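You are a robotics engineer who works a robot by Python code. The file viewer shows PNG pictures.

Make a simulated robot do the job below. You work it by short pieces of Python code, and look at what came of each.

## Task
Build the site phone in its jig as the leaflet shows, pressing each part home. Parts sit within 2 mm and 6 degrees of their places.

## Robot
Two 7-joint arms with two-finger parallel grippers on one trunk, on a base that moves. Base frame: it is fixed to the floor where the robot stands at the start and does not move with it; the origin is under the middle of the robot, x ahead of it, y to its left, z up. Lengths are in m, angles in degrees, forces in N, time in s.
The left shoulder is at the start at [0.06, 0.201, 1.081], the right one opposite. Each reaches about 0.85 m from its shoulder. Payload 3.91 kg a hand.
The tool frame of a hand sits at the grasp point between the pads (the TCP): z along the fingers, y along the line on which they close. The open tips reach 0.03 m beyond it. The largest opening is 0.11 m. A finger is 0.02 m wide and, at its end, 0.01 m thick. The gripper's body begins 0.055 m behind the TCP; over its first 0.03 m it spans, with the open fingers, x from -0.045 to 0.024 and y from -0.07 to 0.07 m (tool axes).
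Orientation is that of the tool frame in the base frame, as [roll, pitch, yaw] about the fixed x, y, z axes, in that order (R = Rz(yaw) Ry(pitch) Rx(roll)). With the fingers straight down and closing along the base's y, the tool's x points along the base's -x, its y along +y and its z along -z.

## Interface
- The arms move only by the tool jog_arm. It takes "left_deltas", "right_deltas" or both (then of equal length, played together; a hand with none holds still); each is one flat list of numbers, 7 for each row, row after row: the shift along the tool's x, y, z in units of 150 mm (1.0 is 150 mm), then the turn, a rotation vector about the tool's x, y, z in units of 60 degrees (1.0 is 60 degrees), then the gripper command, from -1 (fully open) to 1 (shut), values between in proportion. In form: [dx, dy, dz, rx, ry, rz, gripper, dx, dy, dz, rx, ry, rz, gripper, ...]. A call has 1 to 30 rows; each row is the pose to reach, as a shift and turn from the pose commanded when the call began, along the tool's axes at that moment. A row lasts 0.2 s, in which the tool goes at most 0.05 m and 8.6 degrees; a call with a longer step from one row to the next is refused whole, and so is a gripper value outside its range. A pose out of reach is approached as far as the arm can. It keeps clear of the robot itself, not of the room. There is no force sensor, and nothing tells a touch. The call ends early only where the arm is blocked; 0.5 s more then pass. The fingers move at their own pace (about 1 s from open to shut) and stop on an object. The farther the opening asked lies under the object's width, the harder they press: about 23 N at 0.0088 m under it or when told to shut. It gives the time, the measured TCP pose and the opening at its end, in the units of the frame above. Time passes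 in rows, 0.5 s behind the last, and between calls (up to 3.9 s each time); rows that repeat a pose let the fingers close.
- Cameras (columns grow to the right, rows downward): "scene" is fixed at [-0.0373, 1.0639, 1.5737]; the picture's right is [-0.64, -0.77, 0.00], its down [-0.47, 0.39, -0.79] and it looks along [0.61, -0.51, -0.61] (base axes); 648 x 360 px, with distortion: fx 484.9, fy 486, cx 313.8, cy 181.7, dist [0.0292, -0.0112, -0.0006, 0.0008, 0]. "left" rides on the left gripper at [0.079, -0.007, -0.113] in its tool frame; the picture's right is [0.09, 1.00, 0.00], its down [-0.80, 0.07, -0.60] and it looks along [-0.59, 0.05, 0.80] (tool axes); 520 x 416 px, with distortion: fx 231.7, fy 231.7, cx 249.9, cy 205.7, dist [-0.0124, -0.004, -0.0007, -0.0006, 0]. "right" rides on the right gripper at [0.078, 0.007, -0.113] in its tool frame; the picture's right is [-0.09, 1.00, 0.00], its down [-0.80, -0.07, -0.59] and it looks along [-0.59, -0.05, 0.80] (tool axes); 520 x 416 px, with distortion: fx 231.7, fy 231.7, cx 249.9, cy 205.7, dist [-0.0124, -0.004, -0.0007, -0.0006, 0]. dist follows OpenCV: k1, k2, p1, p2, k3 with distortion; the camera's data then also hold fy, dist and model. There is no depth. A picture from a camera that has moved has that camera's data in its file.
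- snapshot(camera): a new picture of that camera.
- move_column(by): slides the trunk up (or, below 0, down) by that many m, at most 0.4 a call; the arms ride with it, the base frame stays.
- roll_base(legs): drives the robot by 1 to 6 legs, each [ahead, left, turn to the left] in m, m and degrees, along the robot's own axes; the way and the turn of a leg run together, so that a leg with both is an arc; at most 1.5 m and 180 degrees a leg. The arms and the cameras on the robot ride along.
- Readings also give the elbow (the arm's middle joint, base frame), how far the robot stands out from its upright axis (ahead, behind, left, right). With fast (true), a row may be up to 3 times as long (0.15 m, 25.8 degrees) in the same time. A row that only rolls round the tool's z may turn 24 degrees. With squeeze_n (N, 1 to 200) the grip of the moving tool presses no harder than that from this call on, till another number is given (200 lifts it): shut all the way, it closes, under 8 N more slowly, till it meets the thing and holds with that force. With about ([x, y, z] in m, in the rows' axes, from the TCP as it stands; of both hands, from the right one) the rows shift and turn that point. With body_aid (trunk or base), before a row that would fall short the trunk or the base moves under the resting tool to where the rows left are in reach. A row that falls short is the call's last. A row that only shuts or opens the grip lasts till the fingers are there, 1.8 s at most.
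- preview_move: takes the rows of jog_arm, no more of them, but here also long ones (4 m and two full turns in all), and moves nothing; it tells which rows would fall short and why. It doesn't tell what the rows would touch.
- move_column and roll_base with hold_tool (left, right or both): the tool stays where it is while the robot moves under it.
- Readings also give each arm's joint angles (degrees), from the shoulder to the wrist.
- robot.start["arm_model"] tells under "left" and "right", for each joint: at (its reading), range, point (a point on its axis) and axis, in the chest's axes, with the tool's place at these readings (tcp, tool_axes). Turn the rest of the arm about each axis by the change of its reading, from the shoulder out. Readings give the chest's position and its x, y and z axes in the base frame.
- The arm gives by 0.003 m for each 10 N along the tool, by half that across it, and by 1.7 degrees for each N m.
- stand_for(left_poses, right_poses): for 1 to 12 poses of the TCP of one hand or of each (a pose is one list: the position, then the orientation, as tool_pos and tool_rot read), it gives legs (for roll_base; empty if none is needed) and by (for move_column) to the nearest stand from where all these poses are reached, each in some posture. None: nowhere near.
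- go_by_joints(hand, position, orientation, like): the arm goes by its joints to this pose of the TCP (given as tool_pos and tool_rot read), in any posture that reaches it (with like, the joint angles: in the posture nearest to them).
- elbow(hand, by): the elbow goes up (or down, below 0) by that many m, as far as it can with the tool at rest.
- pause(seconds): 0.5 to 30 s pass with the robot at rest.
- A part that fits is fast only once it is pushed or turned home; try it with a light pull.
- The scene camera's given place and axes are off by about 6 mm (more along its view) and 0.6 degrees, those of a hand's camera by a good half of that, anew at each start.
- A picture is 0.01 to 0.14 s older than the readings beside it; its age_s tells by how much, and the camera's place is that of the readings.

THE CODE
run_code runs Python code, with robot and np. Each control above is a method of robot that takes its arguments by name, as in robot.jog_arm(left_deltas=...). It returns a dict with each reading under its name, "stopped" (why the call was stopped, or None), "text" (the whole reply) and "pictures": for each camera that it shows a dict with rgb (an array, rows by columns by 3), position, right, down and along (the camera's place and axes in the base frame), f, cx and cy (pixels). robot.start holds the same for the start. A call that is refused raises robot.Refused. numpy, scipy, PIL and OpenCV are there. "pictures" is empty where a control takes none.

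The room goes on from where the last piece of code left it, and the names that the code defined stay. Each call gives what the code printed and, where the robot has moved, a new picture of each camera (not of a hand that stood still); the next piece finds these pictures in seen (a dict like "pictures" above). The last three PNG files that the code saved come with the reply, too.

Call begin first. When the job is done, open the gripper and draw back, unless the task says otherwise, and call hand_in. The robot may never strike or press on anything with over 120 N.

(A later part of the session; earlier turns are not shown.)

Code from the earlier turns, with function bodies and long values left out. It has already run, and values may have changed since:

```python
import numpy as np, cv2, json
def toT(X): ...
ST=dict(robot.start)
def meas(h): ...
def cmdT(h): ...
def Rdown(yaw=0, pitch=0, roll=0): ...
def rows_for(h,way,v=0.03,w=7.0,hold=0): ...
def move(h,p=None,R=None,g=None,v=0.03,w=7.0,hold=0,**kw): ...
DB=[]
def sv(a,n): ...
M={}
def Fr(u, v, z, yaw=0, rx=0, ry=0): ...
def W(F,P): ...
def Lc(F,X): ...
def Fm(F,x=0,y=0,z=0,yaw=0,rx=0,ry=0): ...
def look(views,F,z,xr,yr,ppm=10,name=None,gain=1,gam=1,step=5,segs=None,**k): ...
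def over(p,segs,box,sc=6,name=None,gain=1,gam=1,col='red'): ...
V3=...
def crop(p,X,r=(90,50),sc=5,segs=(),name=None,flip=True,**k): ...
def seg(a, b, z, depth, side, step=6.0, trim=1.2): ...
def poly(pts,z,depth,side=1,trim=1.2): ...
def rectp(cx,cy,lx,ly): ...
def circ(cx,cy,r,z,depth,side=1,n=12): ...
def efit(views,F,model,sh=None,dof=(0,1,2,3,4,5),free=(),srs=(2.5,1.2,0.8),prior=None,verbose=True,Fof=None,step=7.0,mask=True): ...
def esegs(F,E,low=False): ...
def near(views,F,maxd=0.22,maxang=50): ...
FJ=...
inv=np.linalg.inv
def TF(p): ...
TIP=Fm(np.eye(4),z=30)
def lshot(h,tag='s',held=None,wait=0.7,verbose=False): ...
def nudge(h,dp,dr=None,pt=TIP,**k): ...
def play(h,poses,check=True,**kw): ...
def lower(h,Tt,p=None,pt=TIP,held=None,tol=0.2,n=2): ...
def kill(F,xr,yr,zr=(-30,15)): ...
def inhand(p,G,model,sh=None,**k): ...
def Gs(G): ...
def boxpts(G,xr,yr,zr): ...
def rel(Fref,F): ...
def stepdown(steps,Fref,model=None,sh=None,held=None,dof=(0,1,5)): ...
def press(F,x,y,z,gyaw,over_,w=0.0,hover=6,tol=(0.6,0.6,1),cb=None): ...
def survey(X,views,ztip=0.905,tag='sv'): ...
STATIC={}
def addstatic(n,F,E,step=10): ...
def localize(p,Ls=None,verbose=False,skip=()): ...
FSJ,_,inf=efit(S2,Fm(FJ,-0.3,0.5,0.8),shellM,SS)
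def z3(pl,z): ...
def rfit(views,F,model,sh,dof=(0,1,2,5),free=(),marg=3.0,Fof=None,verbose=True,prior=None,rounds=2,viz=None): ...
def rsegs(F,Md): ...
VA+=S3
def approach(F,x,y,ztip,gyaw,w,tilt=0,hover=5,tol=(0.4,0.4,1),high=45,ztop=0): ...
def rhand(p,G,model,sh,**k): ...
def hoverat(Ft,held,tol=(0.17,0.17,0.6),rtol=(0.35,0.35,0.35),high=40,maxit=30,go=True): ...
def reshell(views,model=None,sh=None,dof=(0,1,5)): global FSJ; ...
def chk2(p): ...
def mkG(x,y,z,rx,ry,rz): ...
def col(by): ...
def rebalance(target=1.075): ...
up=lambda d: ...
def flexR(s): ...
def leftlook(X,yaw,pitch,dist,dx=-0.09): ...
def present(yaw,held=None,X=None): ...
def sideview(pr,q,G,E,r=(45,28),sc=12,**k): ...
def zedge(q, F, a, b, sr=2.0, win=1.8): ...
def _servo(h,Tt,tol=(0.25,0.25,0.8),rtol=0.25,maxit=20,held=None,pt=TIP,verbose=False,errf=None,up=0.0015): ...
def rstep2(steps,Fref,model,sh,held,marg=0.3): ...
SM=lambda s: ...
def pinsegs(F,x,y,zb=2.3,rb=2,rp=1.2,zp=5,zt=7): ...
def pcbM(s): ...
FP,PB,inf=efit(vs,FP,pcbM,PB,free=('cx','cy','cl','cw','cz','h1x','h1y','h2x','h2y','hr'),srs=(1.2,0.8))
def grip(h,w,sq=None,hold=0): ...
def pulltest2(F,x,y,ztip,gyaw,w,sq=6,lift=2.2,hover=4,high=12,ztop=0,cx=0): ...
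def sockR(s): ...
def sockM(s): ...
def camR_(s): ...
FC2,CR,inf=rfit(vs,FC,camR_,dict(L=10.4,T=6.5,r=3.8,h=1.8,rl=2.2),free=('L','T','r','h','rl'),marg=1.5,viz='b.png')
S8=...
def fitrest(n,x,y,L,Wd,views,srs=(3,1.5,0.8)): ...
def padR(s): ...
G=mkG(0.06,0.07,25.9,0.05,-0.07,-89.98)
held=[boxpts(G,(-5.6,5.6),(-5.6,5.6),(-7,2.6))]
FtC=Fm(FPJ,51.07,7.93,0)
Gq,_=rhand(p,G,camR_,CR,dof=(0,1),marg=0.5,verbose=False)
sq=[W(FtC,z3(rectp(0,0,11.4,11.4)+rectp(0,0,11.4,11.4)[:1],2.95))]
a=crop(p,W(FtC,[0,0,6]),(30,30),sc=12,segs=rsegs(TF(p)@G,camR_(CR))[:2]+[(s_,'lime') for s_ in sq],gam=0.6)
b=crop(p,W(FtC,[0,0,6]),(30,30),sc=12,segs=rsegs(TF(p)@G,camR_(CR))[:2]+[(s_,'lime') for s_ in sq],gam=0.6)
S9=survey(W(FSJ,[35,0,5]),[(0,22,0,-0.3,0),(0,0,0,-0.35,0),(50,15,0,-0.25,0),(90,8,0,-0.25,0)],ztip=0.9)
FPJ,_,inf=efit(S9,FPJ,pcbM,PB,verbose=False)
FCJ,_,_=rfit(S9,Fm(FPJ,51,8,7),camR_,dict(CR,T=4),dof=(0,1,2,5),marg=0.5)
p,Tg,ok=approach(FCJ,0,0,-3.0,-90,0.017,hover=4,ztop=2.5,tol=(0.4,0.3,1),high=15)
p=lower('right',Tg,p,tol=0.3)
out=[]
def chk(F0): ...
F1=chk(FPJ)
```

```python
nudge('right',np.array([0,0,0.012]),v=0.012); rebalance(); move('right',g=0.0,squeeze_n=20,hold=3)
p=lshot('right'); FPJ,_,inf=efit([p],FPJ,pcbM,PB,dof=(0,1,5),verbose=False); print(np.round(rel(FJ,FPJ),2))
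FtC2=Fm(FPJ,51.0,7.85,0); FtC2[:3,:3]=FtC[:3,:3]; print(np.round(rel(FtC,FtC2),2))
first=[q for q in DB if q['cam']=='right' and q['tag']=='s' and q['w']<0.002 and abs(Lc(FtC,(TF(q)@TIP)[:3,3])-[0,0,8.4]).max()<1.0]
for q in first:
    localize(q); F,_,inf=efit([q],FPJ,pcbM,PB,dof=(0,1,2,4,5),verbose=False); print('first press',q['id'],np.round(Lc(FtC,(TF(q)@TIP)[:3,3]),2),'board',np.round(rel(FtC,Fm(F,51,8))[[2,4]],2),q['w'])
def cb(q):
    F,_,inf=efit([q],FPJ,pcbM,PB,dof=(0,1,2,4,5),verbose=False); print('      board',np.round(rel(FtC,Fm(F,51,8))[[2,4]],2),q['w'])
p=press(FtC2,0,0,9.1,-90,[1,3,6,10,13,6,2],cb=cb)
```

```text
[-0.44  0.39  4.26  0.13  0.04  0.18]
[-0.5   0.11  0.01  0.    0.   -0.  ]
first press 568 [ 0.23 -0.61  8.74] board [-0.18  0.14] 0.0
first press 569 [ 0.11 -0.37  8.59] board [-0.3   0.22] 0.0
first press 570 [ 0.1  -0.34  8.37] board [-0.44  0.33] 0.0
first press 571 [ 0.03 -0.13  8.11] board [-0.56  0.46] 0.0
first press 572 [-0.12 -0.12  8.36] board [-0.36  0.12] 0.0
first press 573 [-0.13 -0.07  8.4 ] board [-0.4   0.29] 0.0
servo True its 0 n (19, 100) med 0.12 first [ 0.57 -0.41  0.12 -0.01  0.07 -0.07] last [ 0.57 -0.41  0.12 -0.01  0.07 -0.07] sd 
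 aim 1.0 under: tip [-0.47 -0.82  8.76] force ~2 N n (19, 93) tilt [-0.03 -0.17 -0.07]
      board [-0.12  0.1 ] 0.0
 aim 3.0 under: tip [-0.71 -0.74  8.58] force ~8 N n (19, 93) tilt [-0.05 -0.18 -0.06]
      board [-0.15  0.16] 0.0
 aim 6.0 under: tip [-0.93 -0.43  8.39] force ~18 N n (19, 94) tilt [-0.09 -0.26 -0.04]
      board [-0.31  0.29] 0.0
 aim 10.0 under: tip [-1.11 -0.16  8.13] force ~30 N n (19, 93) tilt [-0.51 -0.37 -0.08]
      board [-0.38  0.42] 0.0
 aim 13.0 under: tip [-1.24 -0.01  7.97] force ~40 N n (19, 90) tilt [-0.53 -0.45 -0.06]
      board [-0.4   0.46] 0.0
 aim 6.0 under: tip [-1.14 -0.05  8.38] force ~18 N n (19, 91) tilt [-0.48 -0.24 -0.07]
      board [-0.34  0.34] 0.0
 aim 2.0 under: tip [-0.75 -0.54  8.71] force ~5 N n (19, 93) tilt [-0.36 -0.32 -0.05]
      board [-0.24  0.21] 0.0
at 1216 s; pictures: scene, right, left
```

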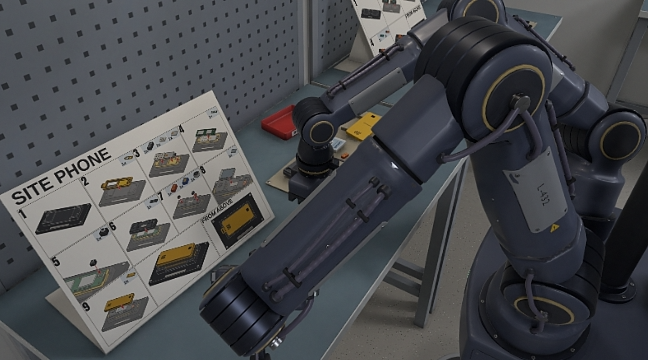

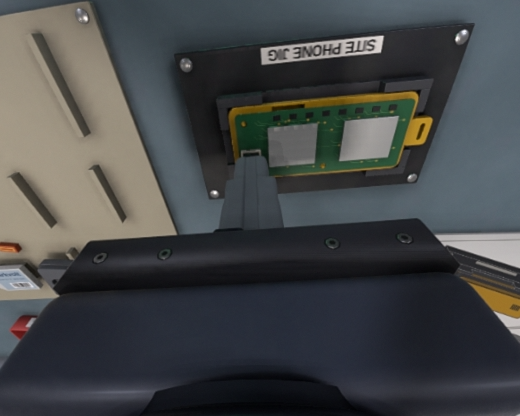

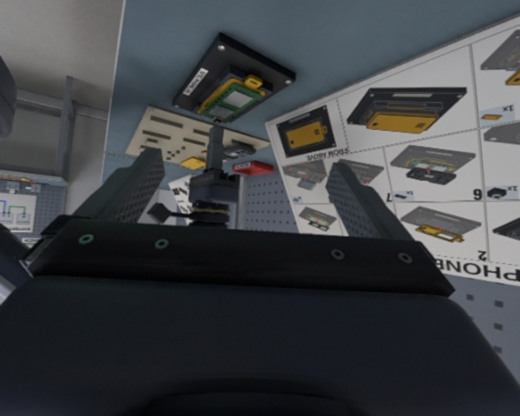

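```python
nudge('right',np.array([0,0,0.05]),v=0.015); rebalance(); grip('right',0.11)
move('right',[0.72,0.28,0.98],Rdown(0,5),v=0.025)
MC=(0.829,0.20,0.875)
S10=survey(MC,[(0,0,0,-0.3,0),(0,25,0,-0.25,0),(-50,15,0,-0.25,0),(-90,10,0,-0.25,0),(45,15,0,-0.25,0),(90,10,0,-0.25,0),(90,10,-20,-0.25,0)],ztip=0.905)
S11=survey((0.82,0.08,0.87),[(90,10,0,-0.25,0),(40,15,0,-0.25,0),(0,0,0,-0.25,0),(-60,10,0,-0.25,0)],ztip=0.905)
VA+=S8[2:]+S10+S11
FMf=Fr(833,208,29.4,180-6)
look(S10+[M['g']],FMf,0,(-72,72),(-35,35),ppm=11,gain=1.8,maxang=35,name='a.png')
look(S10+[M['g']],FMf,-5,(-72,72),(-35,35),ppm=11,gain=1.8,maxang=35,name='b.png');
```

```text
survey [((11, 22), 0.11), ((11, 26), 0.09), ((8, 39), 0.14), ((7, 51), 0.15), ((7, 37), 0.05), ((6, 50), 0.09), ((6, 39), 0.13)] [-3.0, 49.7, 19.3, 82.1, -46.2, 41.0, -45.3]
survey [((7, 40), 0.17), ((5, 37), 0.08), ((15, 21), 0.2), ((5, 34), 0.11)] [-11.1, 54.2, -14.5, 65.7, -20.2, 58.8, 71.6]
at 1250 s; pictures: scene, right, a.png, b.png
```

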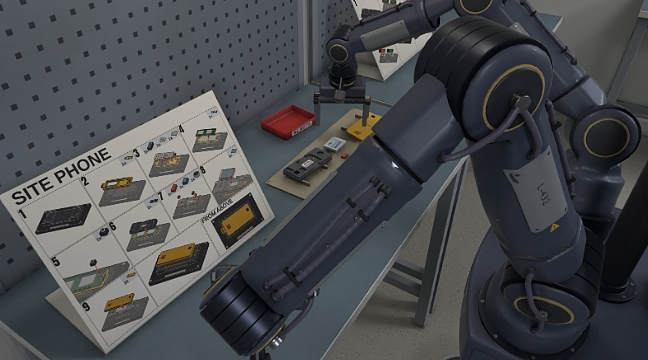

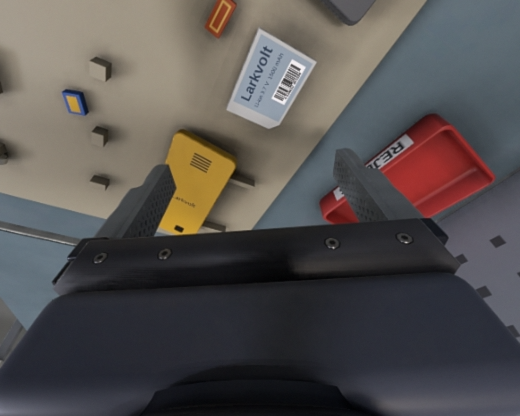

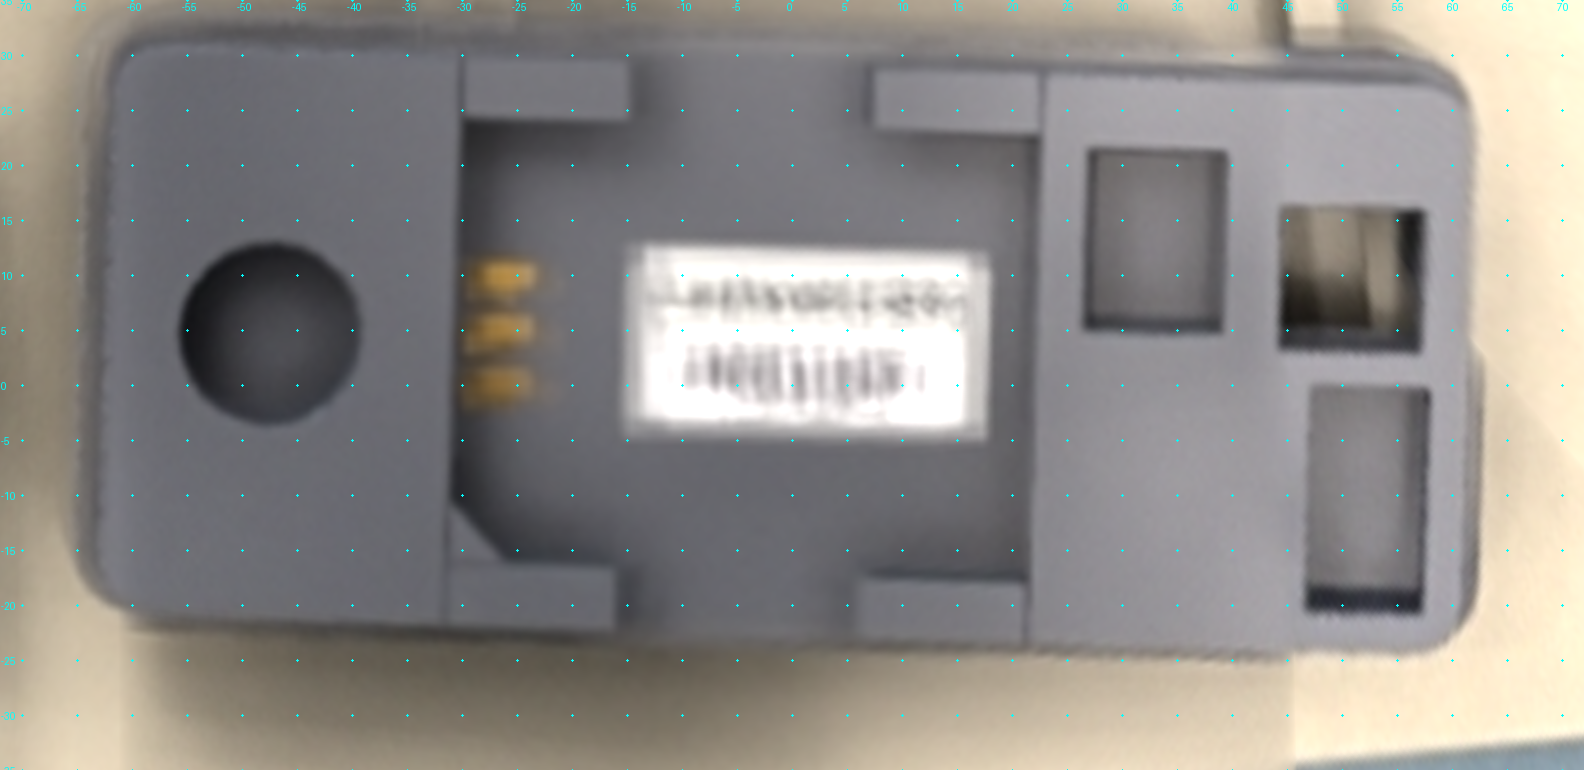

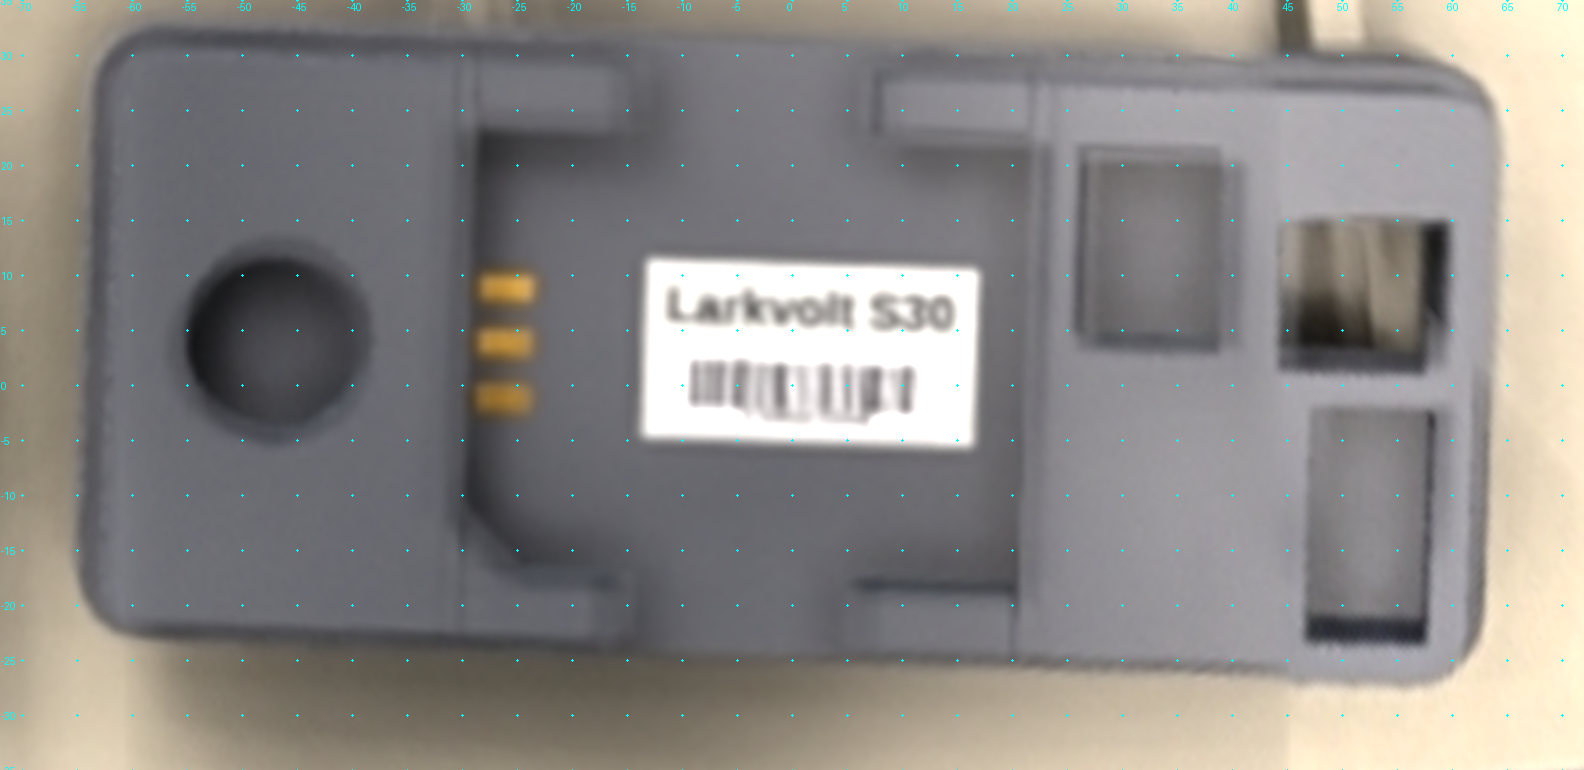

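```python
def midM(s,drop=()):
    h=s['h']; E=poly(rectp(0,0,s['L'],s['Wd']),-h,s['T'],1,trim=7)
    b0,b1,bw=s['b0'],s['b1'],s['bw']/2
    if 'bat' not in drop:
        E+=seg((b0+6,-bw),(-15,-bw),0,h,-1)+seg((7,-bw),(b1,-bw),0,h,-1)+seg((b1,-bw),(b1,bw),0,h,-1)+seg((b1,bw),(7,bw),0,h,-1)+seg((-15,bw),(b0,bw),0,h,-1)+seg((b0,bw),(b0,-bw+6),0,h,-1)
        E+=poly(rectp(s['lx'],0,s['ll'],s['lw']),s['lz'],0,1)
    if 'blue' not in drop: E+=poly(rectp(s['ux'],s['uy'],s['ul'],s['uw']),0,s['d'],-1)
    if 'or' not in drop: E+=poly(rectp(s['ox'],s['oy'],s['ol'],s['ow']),0,s['d'],-1)
    E+=poly(rectp(s['cx'],s['cy'],s['cl'],s['cl']),0,s['cd'],-1)
    if 'spk' not in drop: E+=circ(s['sx'],s['sy'],s['sr'],0,s['d'],-1,n=12)
    return E
MD=dict(L=128,Wd=56,T=8.4,h=5,b0=-30,b1=22.3,bw=40.3,lx=2,ll=30,lw=16,lz=-4.7,ux=33,uy=10.5,ul=13,uw=17,ox=53,oy=-12.5,ol=11,ow=21,cx=51,cy=8,cl=13.2,cd=6,sx=-47,sy=0,sr=8.3,d=4)
F0=Fm(FMf,-0.3,3.3,yaw=-1.3)
vs=S10+[M['g'],V3[11]]
for q in vs: localize(q)
FMf,MD,inf=efit(vs,F0,midM,MD,free=('L','Wd','h','b0','b1','bw','lx','ll','lw','lz','ux','uy','ul','uw','ox','oy','ol','ow','cx','cy','cl','sx','sy','sr'),srs=(2,1.2,0.8))
sv(np.vstack([crop(V3[11],W(FMf,[0,0,-5]),(120,45),sc=6,segs=esegs(FMf,midM(MD),True),gam=0.6),crop(S10[1],W(FMf,[0,0,-5]),(120,55),sc=6,segs=esegs(FMf,midM(MD),True),gam=0.6)]),'a.png')
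```

```text
u 829.94 v 208.06 z 28.92 yaw 172.27 rx -0.04 ry 0.13 | n 809 med 0.12 sd [0.02 0.01 0.02 0.05 0.02 0.01] {'L': '127.67+-0.03', 'Wd': '55.80+-0.02', 'h': '3.43+-0.03', 'b0': '-30.54+-0.02', 'b1': '22.26+-0.02', 'bw': '40.62+-0.03', 'lx': '1.90+-0.02', 'll': '30.23+-0.02', 'lw': '16.15+-0.02', 'lz': '-4.31+-0.03', 'ux': '32.94+-0.02', 'uy': '11.02+-0.02', 'ul': '12.76+-0.03', 'uw': '16.82+-0.03', 'ox': '53.10+-0.03', 'oy': '-12.04+-0.03', 'ol': '10.42+-0.04', 'ow': '20.71+-0.05', 'cx': '51.08+-0.03', 'cy': '7.90+-0.03', 'cl': '13.14+-0.03', 'sx': '-47.17+-0.02', 'sy': '0.11+-0.02', 'sr': '8.25+-0.01'}
at 1250 s; pictures: a.png
```

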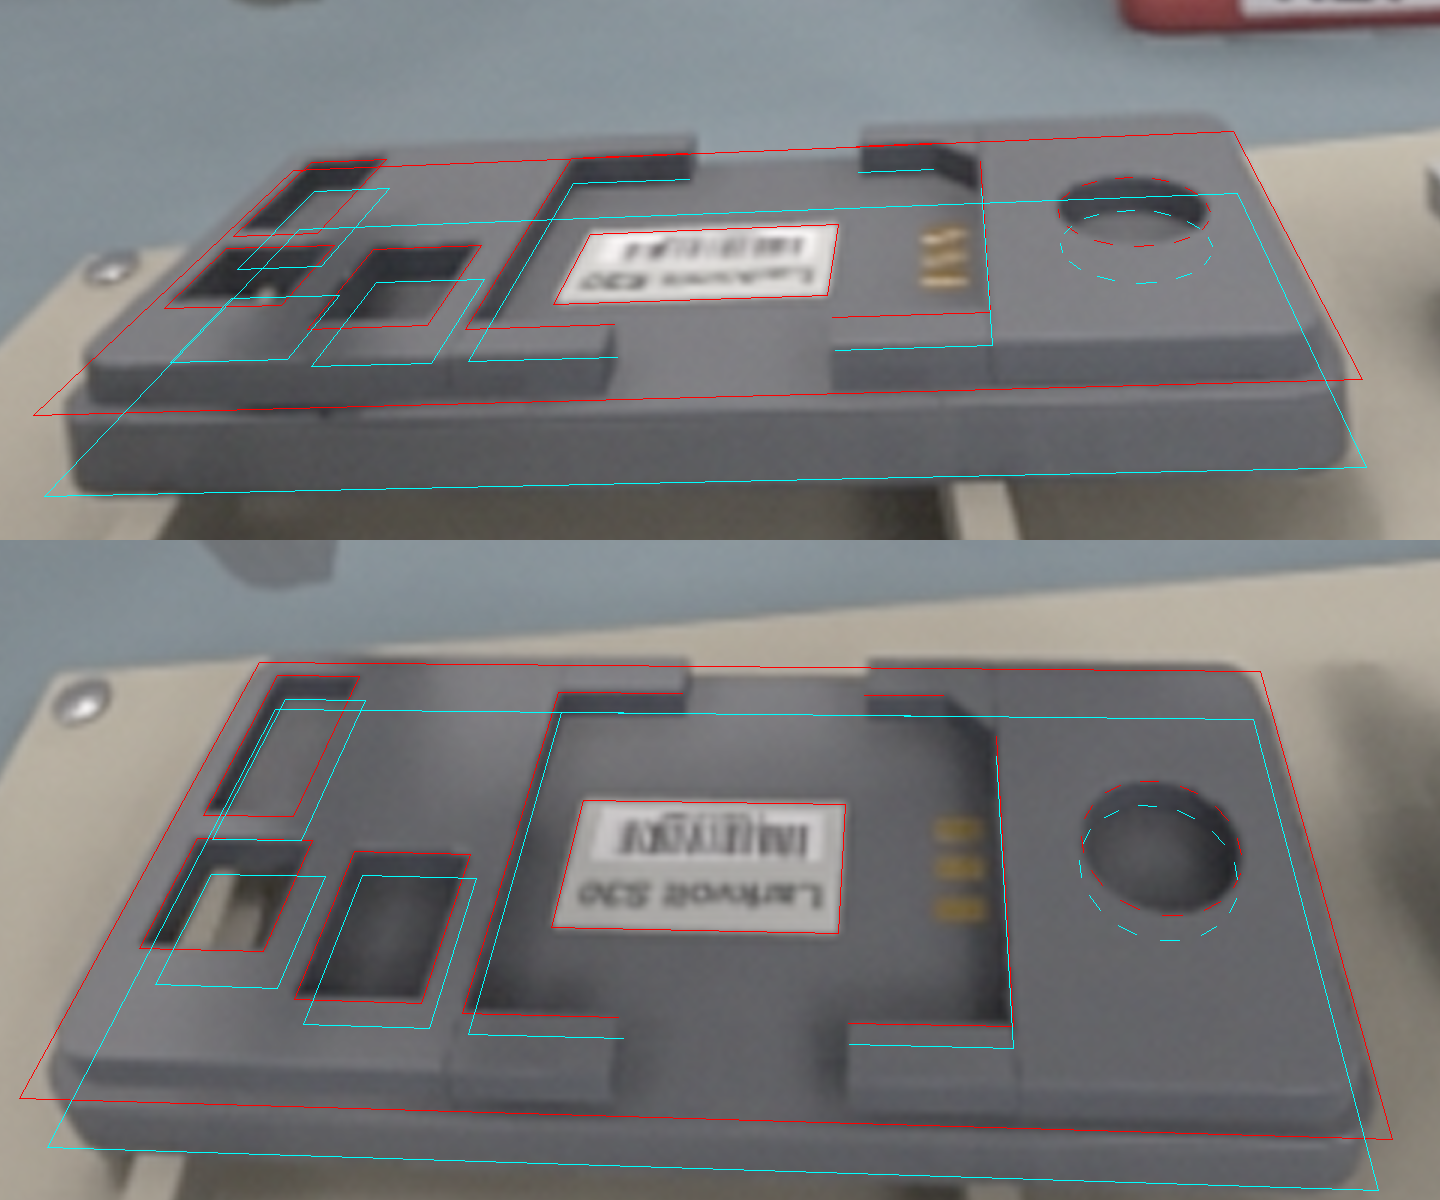

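```python
import inspect
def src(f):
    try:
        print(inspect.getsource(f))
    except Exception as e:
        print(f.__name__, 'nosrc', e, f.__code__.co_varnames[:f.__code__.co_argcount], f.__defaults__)
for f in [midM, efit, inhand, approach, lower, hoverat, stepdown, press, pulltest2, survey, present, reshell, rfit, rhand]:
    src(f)
print(MD)
```

```text
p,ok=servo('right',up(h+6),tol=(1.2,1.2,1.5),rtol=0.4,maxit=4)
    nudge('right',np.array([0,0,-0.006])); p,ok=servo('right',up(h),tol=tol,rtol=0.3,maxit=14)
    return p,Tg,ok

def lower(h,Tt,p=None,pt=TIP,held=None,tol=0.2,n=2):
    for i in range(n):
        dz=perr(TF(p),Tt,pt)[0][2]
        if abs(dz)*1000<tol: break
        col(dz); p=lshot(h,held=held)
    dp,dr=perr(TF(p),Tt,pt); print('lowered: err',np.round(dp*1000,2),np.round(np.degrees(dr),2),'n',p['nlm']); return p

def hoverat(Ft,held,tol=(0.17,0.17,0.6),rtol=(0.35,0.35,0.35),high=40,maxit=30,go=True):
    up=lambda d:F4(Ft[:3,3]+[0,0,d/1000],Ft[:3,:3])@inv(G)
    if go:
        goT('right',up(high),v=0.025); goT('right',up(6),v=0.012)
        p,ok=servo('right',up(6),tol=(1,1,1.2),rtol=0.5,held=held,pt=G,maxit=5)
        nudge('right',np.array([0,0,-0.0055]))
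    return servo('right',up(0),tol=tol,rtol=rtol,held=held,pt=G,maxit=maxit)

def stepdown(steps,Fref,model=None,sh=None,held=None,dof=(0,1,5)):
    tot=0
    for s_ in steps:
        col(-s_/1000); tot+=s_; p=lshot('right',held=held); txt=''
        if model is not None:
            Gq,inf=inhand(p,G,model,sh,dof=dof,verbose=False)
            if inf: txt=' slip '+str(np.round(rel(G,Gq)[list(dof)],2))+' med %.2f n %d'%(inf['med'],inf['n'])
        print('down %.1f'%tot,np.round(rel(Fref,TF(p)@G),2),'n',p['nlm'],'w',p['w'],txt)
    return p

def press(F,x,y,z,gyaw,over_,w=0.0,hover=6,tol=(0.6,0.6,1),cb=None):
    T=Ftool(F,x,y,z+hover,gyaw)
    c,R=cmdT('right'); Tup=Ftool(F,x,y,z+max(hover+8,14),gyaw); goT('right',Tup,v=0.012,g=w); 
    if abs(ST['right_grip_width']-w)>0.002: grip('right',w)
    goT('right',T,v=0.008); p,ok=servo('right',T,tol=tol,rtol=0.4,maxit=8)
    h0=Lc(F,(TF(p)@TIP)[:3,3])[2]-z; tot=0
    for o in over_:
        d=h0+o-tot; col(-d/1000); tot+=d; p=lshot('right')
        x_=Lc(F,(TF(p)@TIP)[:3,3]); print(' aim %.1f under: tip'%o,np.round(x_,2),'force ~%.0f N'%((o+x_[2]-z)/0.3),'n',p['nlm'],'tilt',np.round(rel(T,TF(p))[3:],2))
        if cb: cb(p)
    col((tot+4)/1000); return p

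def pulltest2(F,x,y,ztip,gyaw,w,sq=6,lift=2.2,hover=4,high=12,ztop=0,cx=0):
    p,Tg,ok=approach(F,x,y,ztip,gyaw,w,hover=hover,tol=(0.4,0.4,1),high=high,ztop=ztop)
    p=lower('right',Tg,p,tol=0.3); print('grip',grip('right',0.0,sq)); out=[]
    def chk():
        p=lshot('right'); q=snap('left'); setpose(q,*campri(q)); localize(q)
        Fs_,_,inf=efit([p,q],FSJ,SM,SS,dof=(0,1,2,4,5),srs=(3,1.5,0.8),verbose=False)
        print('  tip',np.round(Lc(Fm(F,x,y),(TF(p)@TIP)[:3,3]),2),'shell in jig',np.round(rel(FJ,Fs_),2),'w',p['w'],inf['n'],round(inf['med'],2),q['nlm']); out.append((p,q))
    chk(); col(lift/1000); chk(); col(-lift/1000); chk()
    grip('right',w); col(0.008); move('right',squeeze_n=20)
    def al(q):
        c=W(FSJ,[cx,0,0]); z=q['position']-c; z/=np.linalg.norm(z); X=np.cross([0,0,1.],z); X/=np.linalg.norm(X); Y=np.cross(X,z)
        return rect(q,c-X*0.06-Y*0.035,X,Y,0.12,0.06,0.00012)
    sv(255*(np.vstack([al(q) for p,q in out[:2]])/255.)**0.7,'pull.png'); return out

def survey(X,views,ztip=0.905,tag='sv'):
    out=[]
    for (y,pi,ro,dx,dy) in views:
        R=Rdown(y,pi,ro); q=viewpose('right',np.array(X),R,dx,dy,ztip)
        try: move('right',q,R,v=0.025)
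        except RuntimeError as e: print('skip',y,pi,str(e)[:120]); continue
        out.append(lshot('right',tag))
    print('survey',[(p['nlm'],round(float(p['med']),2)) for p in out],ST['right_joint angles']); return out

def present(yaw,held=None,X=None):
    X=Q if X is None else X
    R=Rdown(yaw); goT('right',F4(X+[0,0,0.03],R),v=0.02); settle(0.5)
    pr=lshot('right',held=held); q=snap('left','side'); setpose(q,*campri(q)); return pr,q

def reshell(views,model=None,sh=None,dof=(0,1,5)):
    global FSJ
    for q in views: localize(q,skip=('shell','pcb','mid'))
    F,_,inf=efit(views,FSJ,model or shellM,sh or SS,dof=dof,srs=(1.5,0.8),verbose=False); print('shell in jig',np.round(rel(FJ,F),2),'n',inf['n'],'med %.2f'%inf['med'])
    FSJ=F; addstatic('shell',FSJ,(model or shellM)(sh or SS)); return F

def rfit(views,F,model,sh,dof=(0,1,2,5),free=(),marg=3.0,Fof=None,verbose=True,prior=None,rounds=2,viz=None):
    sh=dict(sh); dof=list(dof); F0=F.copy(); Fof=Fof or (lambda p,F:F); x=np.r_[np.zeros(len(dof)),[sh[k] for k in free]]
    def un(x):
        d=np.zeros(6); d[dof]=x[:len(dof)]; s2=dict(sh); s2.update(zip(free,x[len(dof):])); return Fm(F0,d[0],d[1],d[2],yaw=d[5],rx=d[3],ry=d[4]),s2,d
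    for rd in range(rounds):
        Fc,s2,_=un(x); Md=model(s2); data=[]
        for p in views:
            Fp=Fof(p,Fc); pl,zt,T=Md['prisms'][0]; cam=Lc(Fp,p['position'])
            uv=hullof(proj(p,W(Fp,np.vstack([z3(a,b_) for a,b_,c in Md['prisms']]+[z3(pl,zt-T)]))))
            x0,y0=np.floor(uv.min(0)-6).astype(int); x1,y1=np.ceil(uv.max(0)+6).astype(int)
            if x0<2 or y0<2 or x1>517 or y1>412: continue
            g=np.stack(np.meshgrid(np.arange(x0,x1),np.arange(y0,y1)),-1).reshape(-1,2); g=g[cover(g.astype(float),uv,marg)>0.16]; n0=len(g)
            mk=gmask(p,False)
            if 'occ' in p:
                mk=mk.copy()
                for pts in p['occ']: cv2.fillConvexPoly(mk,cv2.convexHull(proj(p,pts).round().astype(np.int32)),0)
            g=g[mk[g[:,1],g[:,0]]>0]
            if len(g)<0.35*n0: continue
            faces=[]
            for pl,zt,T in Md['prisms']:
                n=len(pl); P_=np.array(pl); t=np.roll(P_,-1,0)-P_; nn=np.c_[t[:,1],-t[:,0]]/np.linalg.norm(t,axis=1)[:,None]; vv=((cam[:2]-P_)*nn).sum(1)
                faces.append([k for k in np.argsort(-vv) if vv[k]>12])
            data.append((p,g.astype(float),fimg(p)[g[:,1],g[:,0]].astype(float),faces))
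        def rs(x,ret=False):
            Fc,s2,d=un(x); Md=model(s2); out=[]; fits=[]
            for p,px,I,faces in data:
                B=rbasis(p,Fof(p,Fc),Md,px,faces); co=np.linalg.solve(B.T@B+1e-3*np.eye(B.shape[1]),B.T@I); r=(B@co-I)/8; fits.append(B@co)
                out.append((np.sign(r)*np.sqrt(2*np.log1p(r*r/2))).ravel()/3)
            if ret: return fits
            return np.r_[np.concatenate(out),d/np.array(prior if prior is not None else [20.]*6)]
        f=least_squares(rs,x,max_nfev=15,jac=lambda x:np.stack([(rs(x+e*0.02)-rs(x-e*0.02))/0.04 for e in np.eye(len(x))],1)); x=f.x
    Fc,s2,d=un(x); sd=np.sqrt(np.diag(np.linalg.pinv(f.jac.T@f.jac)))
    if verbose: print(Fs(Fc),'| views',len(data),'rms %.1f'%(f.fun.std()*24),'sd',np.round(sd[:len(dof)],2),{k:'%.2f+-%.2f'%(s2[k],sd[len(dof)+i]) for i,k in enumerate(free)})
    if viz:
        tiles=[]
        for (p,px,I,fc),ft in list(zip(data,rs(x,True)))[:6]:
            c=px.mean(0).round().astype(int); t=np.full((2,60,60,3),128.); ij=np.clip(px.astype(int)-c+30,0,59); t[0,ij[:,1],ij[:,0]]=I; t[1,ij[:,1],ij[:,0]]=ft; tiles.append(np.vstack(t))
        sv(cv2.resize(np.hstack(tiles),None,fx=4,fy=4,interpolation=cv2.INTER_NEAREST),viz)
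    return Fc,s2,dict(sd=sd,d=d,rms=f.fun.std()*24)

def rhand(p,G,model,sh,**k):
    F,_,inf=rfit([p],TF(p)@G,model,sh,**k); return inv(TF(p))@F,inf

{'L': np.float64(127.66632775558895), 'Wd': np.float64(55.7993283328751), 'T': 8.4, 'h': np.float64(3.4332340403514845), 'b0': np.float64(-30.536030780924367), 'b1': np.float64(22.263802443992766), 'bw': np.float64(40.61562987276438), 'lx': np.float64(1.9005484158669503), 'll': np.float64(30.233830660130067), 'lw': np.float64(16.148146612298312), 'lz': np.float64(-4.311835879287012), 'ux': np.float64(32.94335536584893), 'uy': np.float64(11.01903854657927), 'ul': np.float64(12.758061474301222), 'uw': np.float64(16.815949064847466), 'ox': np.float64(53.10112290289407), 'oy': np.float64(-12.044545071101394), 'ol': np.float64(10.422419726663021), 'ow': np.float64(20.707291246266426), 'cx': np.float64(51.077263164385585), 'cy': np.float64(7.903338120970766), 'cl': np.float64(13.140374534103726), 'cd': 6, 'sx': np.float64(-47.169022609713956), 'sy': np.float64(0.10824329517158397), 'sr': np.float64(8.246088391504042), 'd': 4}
at 1250 s; pictures: none, as the robot has not moved
```

```python
MD['h']=4.6
Vm=near(S10,FMf,0.25,55); print(len(S10),len(Vm))
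F_,M_,inf=efit(Vm,FMf,midM,MD,free=('L','Wd','h','b0','b1','bw','lz'),srs=(1.5,0.8))
a=look(Vm,F_,0,(-70,70),(-35,35),ppm=9,name='a.png',step=10,gam=0.7)
ims=[crop(p,W(F_,[0,0,0]),r=(170,90),sc=3,gam=0.7) for p in Vm[:4]]
sv(np.vstack([np.hstack(ims[:2]),np.hstack(ims[2:4])]),'b.png')
```

```text
7 7
u 829.95 v 208.06 z 28.91 yaw 172.26 rx -0.08 ry 0.13 | n 610 med 0.12 sd [0.01 0.01 0.01 0.05 0.02 0.01] {'L': '127.69+-0.03', 'Wd': '55.79+-0.02', 'h': '3.50+-0.03', 'b0': '-30.53+-0.02', 'b1': '22.29+-0.02', 'bw': '40.62+-0.03', 'lz': '-4.32+-0.03'}
at 1250 s; pictures: a.png
```

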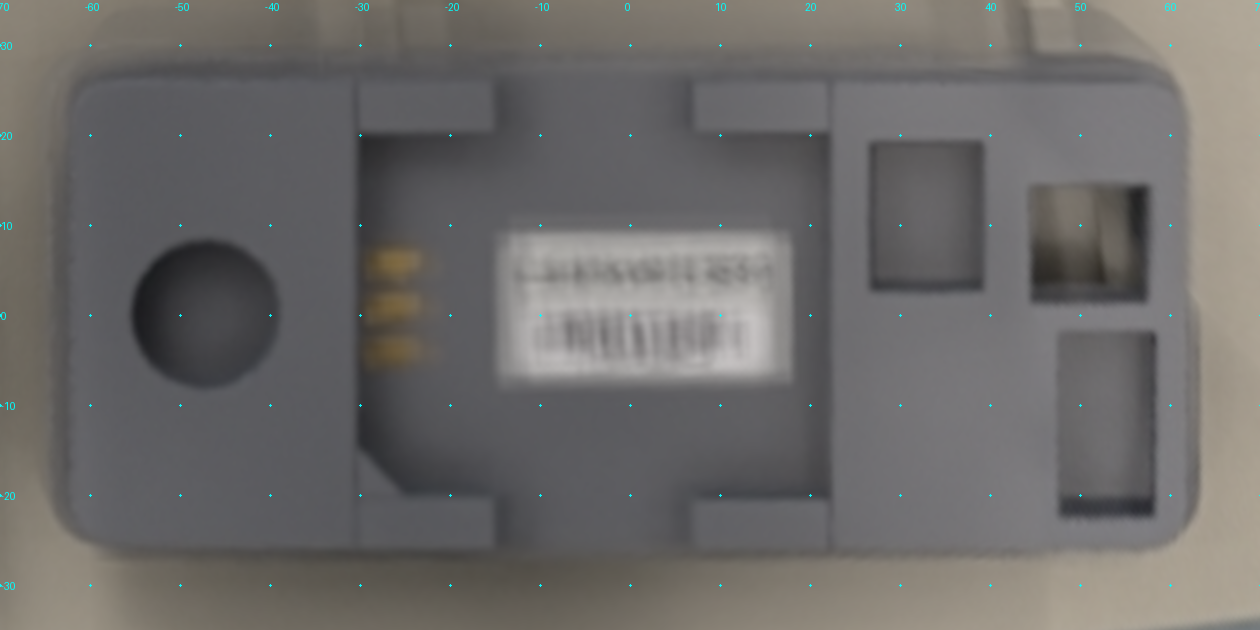

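```python
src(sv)
ims=[crop(p,W(F_,[0,0,0]),r=(130,70),sc=3,gam=0.7) for p in Vm[:6]]
sv(np.vstack([np.hstack(ims[:2]),np.hstack(ims[2:4]),np.hstack(ims[4:6])]),'mf_obl.png')
for p in Vm: print(np.round(Lc(F_,p['position']),0))
```

```text
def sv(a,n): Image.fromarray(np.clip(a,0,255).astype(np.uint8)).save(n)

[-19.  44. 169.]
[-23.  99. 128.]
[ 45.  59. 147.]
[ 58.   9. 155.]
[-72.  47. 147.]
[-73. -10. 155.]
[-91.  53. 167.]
at 1250 s; pictures: mf_obl.png
```

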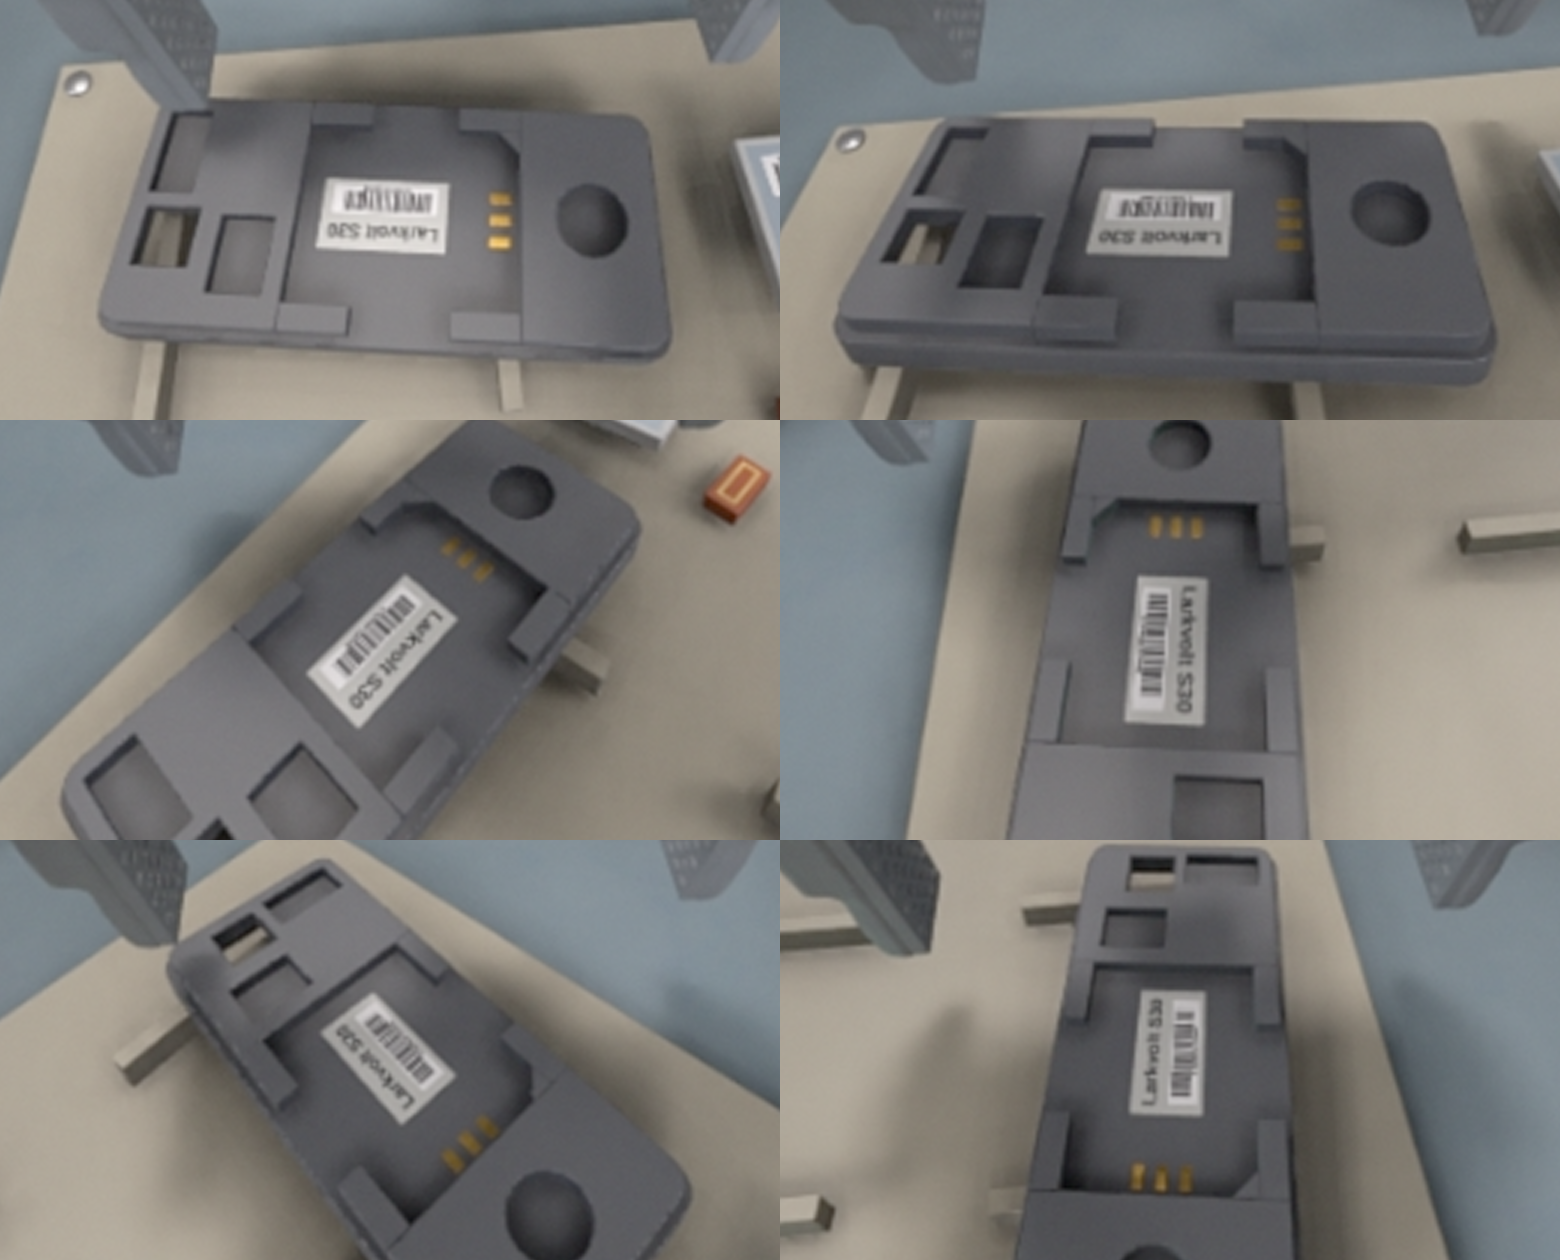

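```python
def midM2(s,drop=()):
    s=dict(s); E=midM(s,drop)[4:]
    l,w=s['L2']/2,s['W2']/2; h=s['h']
    E+=seg((-l+7,-w),(-15,-w),0,h,1)+seg((7,-w),(l-7,-w),0,h,1)+seg((l,-w+7),(l,w-7),0,h,1)+seg((l-7,w),(7,w),0,h,1)+seg((-15,w),(-l+7,w),0,h,1)+seg((-l,w-7),(-l,-w+7),0,h,1)
    return E
MD.update(h=4.5,L2=124,W2=52)
F_,M_,inf=efit(Vm,FMf,midM2,MD,free=('L2','W2','b0','b1','bw','lz'),srs=(1.5,0.8))
F2_,M2_,inf=efit(Vm,F_,midM2,M_,dof=(2,3,4,5),free=('L2','W2','b0','b1','bw','lz','ux','uy','ul','uw','ox','oy','ol','ow','cx','cy','cl','sx','sy','sr','lx','ll','lw'),srs=(0.8,))
print(ST['chest position'], ST['left_joint angles'], np.round(toT(meas('left')[0]),3), np.round(toT(meas('right')[0]),3))
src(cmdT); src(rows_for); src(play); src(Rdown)
```

```text
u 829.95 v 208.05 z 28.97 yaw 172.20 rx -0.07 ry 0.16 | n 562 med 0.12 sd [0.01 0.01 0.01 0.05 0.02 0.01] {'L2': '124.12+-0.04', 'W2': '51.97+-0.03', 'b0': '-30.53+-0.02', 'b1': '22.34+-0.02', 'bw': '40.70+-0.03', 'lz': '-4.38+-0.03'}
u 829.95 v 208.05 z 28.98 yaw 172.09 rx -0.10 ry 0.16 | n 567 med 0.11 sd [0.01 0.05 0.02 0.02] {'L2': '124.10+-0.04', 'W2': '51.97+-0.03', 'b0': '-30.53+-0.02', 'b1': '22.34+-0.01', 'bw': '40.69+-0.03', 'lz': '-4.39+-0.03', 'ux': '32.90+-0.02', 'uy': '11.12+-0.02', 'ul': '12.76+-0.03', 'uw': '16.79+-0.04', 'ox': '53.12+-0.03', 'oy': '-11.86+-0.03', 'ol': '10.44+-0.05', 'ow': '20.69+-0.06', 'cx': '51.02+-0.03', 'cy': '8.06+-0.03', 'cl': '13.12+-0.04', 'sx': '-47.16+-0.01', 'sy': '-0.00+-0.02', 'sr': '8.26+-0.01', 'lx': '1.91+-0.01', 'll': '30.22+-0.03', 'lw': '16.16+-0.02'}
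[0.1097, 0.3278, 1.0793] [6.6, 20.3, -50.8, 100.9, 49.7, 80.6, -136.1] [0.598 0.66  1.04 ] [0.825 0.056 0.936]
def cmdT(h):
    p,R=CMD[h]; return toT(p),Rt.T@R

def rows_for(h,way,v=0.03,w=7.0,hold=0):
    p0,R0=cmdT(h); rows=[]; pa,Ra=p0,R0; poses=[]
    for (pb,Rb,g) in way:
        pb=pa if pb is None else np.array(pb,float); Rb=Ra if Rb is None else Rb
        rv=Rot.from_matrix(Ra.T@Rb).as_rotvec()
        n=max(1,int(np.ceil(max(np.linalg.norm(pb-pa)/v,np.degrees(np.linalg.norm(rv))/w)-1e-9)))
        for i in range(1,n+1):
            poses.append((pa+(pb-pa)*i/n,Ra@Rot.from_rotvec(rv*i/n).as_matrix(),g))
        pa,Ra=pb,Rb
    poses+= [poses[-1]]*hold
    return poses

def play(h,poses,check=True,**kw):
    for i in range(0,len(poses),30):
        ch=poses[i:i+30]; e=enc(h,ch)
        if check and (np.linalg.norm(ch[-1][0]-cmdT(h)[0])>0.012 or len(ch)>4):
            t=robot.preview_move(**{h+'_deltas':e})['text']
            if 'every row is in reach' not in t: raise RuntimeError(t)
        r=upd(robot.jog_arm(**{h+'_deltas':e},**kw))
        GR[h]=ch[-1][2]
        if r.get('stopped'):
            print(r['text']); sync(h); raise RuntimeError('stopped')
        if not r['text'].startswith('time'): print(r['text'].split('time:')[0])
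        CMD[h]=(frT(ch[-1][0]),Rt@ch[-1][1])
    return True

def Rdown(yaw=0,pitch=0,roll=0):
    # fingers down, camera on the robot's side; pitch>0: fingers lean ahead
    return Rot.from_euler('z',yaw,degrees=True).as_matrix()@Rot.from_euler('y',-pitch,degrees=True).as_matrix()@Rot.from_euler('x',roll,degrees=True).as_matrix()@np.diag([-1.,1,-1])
at 1250 s; pictures: none, as the robot has not moved
```

```python
FMf=F_; MD=M_; MD.update(ux=32.95,uy=11.03,oy=-12.0,ox=53.08,cx=51.03,cy=7.97,sy=0.05)
# lift a bit first, then travel
c,R=cmdT('right'); move('right',c+[0,0,0.03],R,v=0.02)
p,Tg,ok=approach(FMf,-2,0,-11.2,0,0.074,hover=5,ztop=0)
print(ok,ST['right_joint angles'],ST['chest position'])
Fq,_,inf=efit([p],FMf,midM2,MD,dof=(0,1,5)); print(np.round(rel(FMf,Fq),2))
sv(over(p,esegs(FMf,midM2(MD)),(60,40,460,400),sc=3,gam=0.7),'a.png')
```

```text
servo True its 0 n (6, 38) med 0.18 first [ 0.73 -0.23  1.37  0.01  0.1   0.18] last [ 0.73 -0.23  1.37  0.01  0.1   0.18] sd 
servo True its 5 n (6, 36) med 0.20 first [ 0.56 -0.62  1.21  0.02  0.09  0.18] last [ 0.4  -0.07 -0.07  0.03  0.08  0.2 ] sd 
True [-20.5, 66.0, -15.1, 53.7, -6.4, 65.9, 114.0] [0.1095, 0.3298, 1.0805]
u 829.88 v 208.01 z 28.97 yaw 172.19 rx -0.07 ry 0.16 | n 72 med 0.14 sd [0.02 0.02 0.04] {}
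[-0.05  0.06 -0.    0.    0.   -0.01]
at 1263 s; pictures: scene, right, a.png
```

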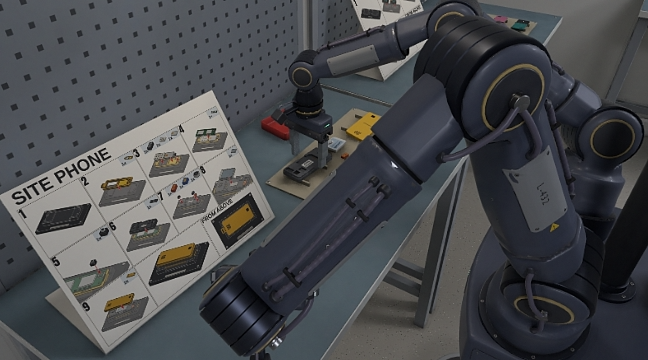

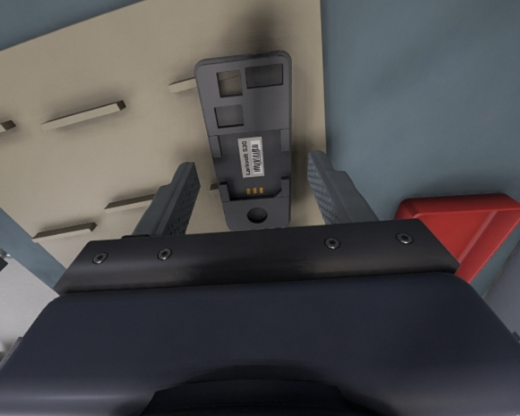

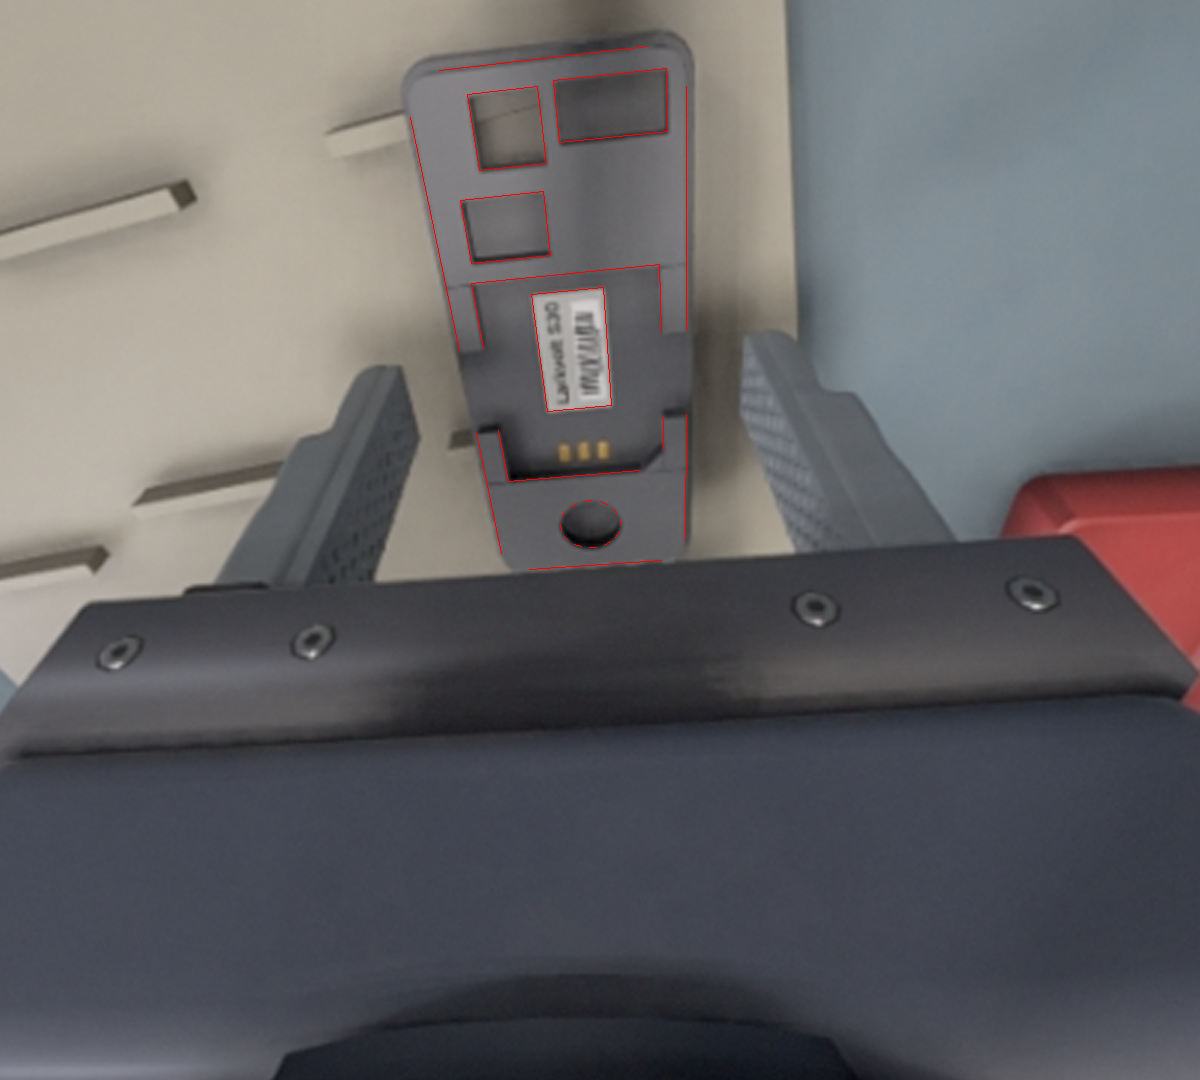

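```python
p=lower('right',Tg,p)
Fq,_,inf=efit([p],FMf,midM2,MD,dof=(0,1,5)); G0=inv(TF(p))@Fq
Ga,inf=inhand(p,G0,midM2,MD); print('single-view 6dof bias',np.round(rel(G0,Ga),2)); Gb0=Ga
print('killed',kill(FMf,(-70,70),(-33,33),(-14,10)))
HM=lambda G:boxpts(G,(-66,66),(-30,30),(-14,1))
print(grip('right',0.0,18))
p=lshot('right',held=HM(G0)); Ga,inf=inhand(p,G0,midM2,MD); print('closed',np.round(rel(Gb0,Ga),2))
col(0.012); p=lshot('right',held=HM(G0)); Ga,inf=inhand(p,G0,midM2,MD); print('lifted',np.round(rel(Gb0,Ga),2),p['w'])
nudge('right',np.array([0,0,0.04]),v=0.012)
p=lshot('right',held=HM(G0)); Ga,inf=inhand(p,G0,midM2,MD); print('lifted',np.round(rel(Gb0,Ga),2),p['w'])
sv(over(p,esegs(TF(p)@Ga,midM2(MD)),(60,40,460,300),sc=3,gam=0.7),'a.png')
```

```text
lowered: err [ 0.17 -0.67 -0.18] [0.05 0.09 0.16] n (6, 30)
u 829.86 v 207.91 z 28.97 yaw 172.29 rx -0.07 ry 0.16 | n 64 med 0.11 sd [0.02 0.02 0.04] {}
u 829.87 v 207.99 z 29.11 yaw 172.31 rx -0.25 ry 0.25 | n 64 med 0.11 sd [0.04 0.02 0.09 0.21 0.1  0.04] {}
single-view 6dof bias [ 0.08  0.    0.14 -0.18  0.09  0.02]
killed 7
0.0554
Traceback (most recent call last):
  File "code44", line 8, in localize
    mm=[(L['X'],match(L,p,sr)) for L in Ls]; mm=[(X,m) for X,m in mm if m is not None and m[1]>0.86]
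                ~~~~~^^^^^^^^
  File "code18", line 39, in match
    I=patch(p,L['X'],L['n'],L['k']+sr,RES,chk=L['k']+1)
  File "code18", line 27, in patch
    if gmask(p)[e[:,1].round().astype(int),e[:,0].round().astype(int)].min()==0: return None
       ~~~~~^^^
  File "code37", line 15, in gmask
    uv=proj(q,pts); cv2.fillConvexPoly(m,cv2.convexHull(uv.round().astype(np.int32)),0)
                                         ~~~~~~~~~~~~~~^^^^^^^^^^^^^^^^^^^^^^^^^^^^^
cv2.error: OpenCV(4.12.0) /io/opencv/modules/imgproc/src/convhull.cpp:143: error: (-215:Assertion failed) total >= 0 && (depth == CV_32F || depth == CV_32S) in function 'convexHull'
at 1268 s; pictures: scene, right, left
```

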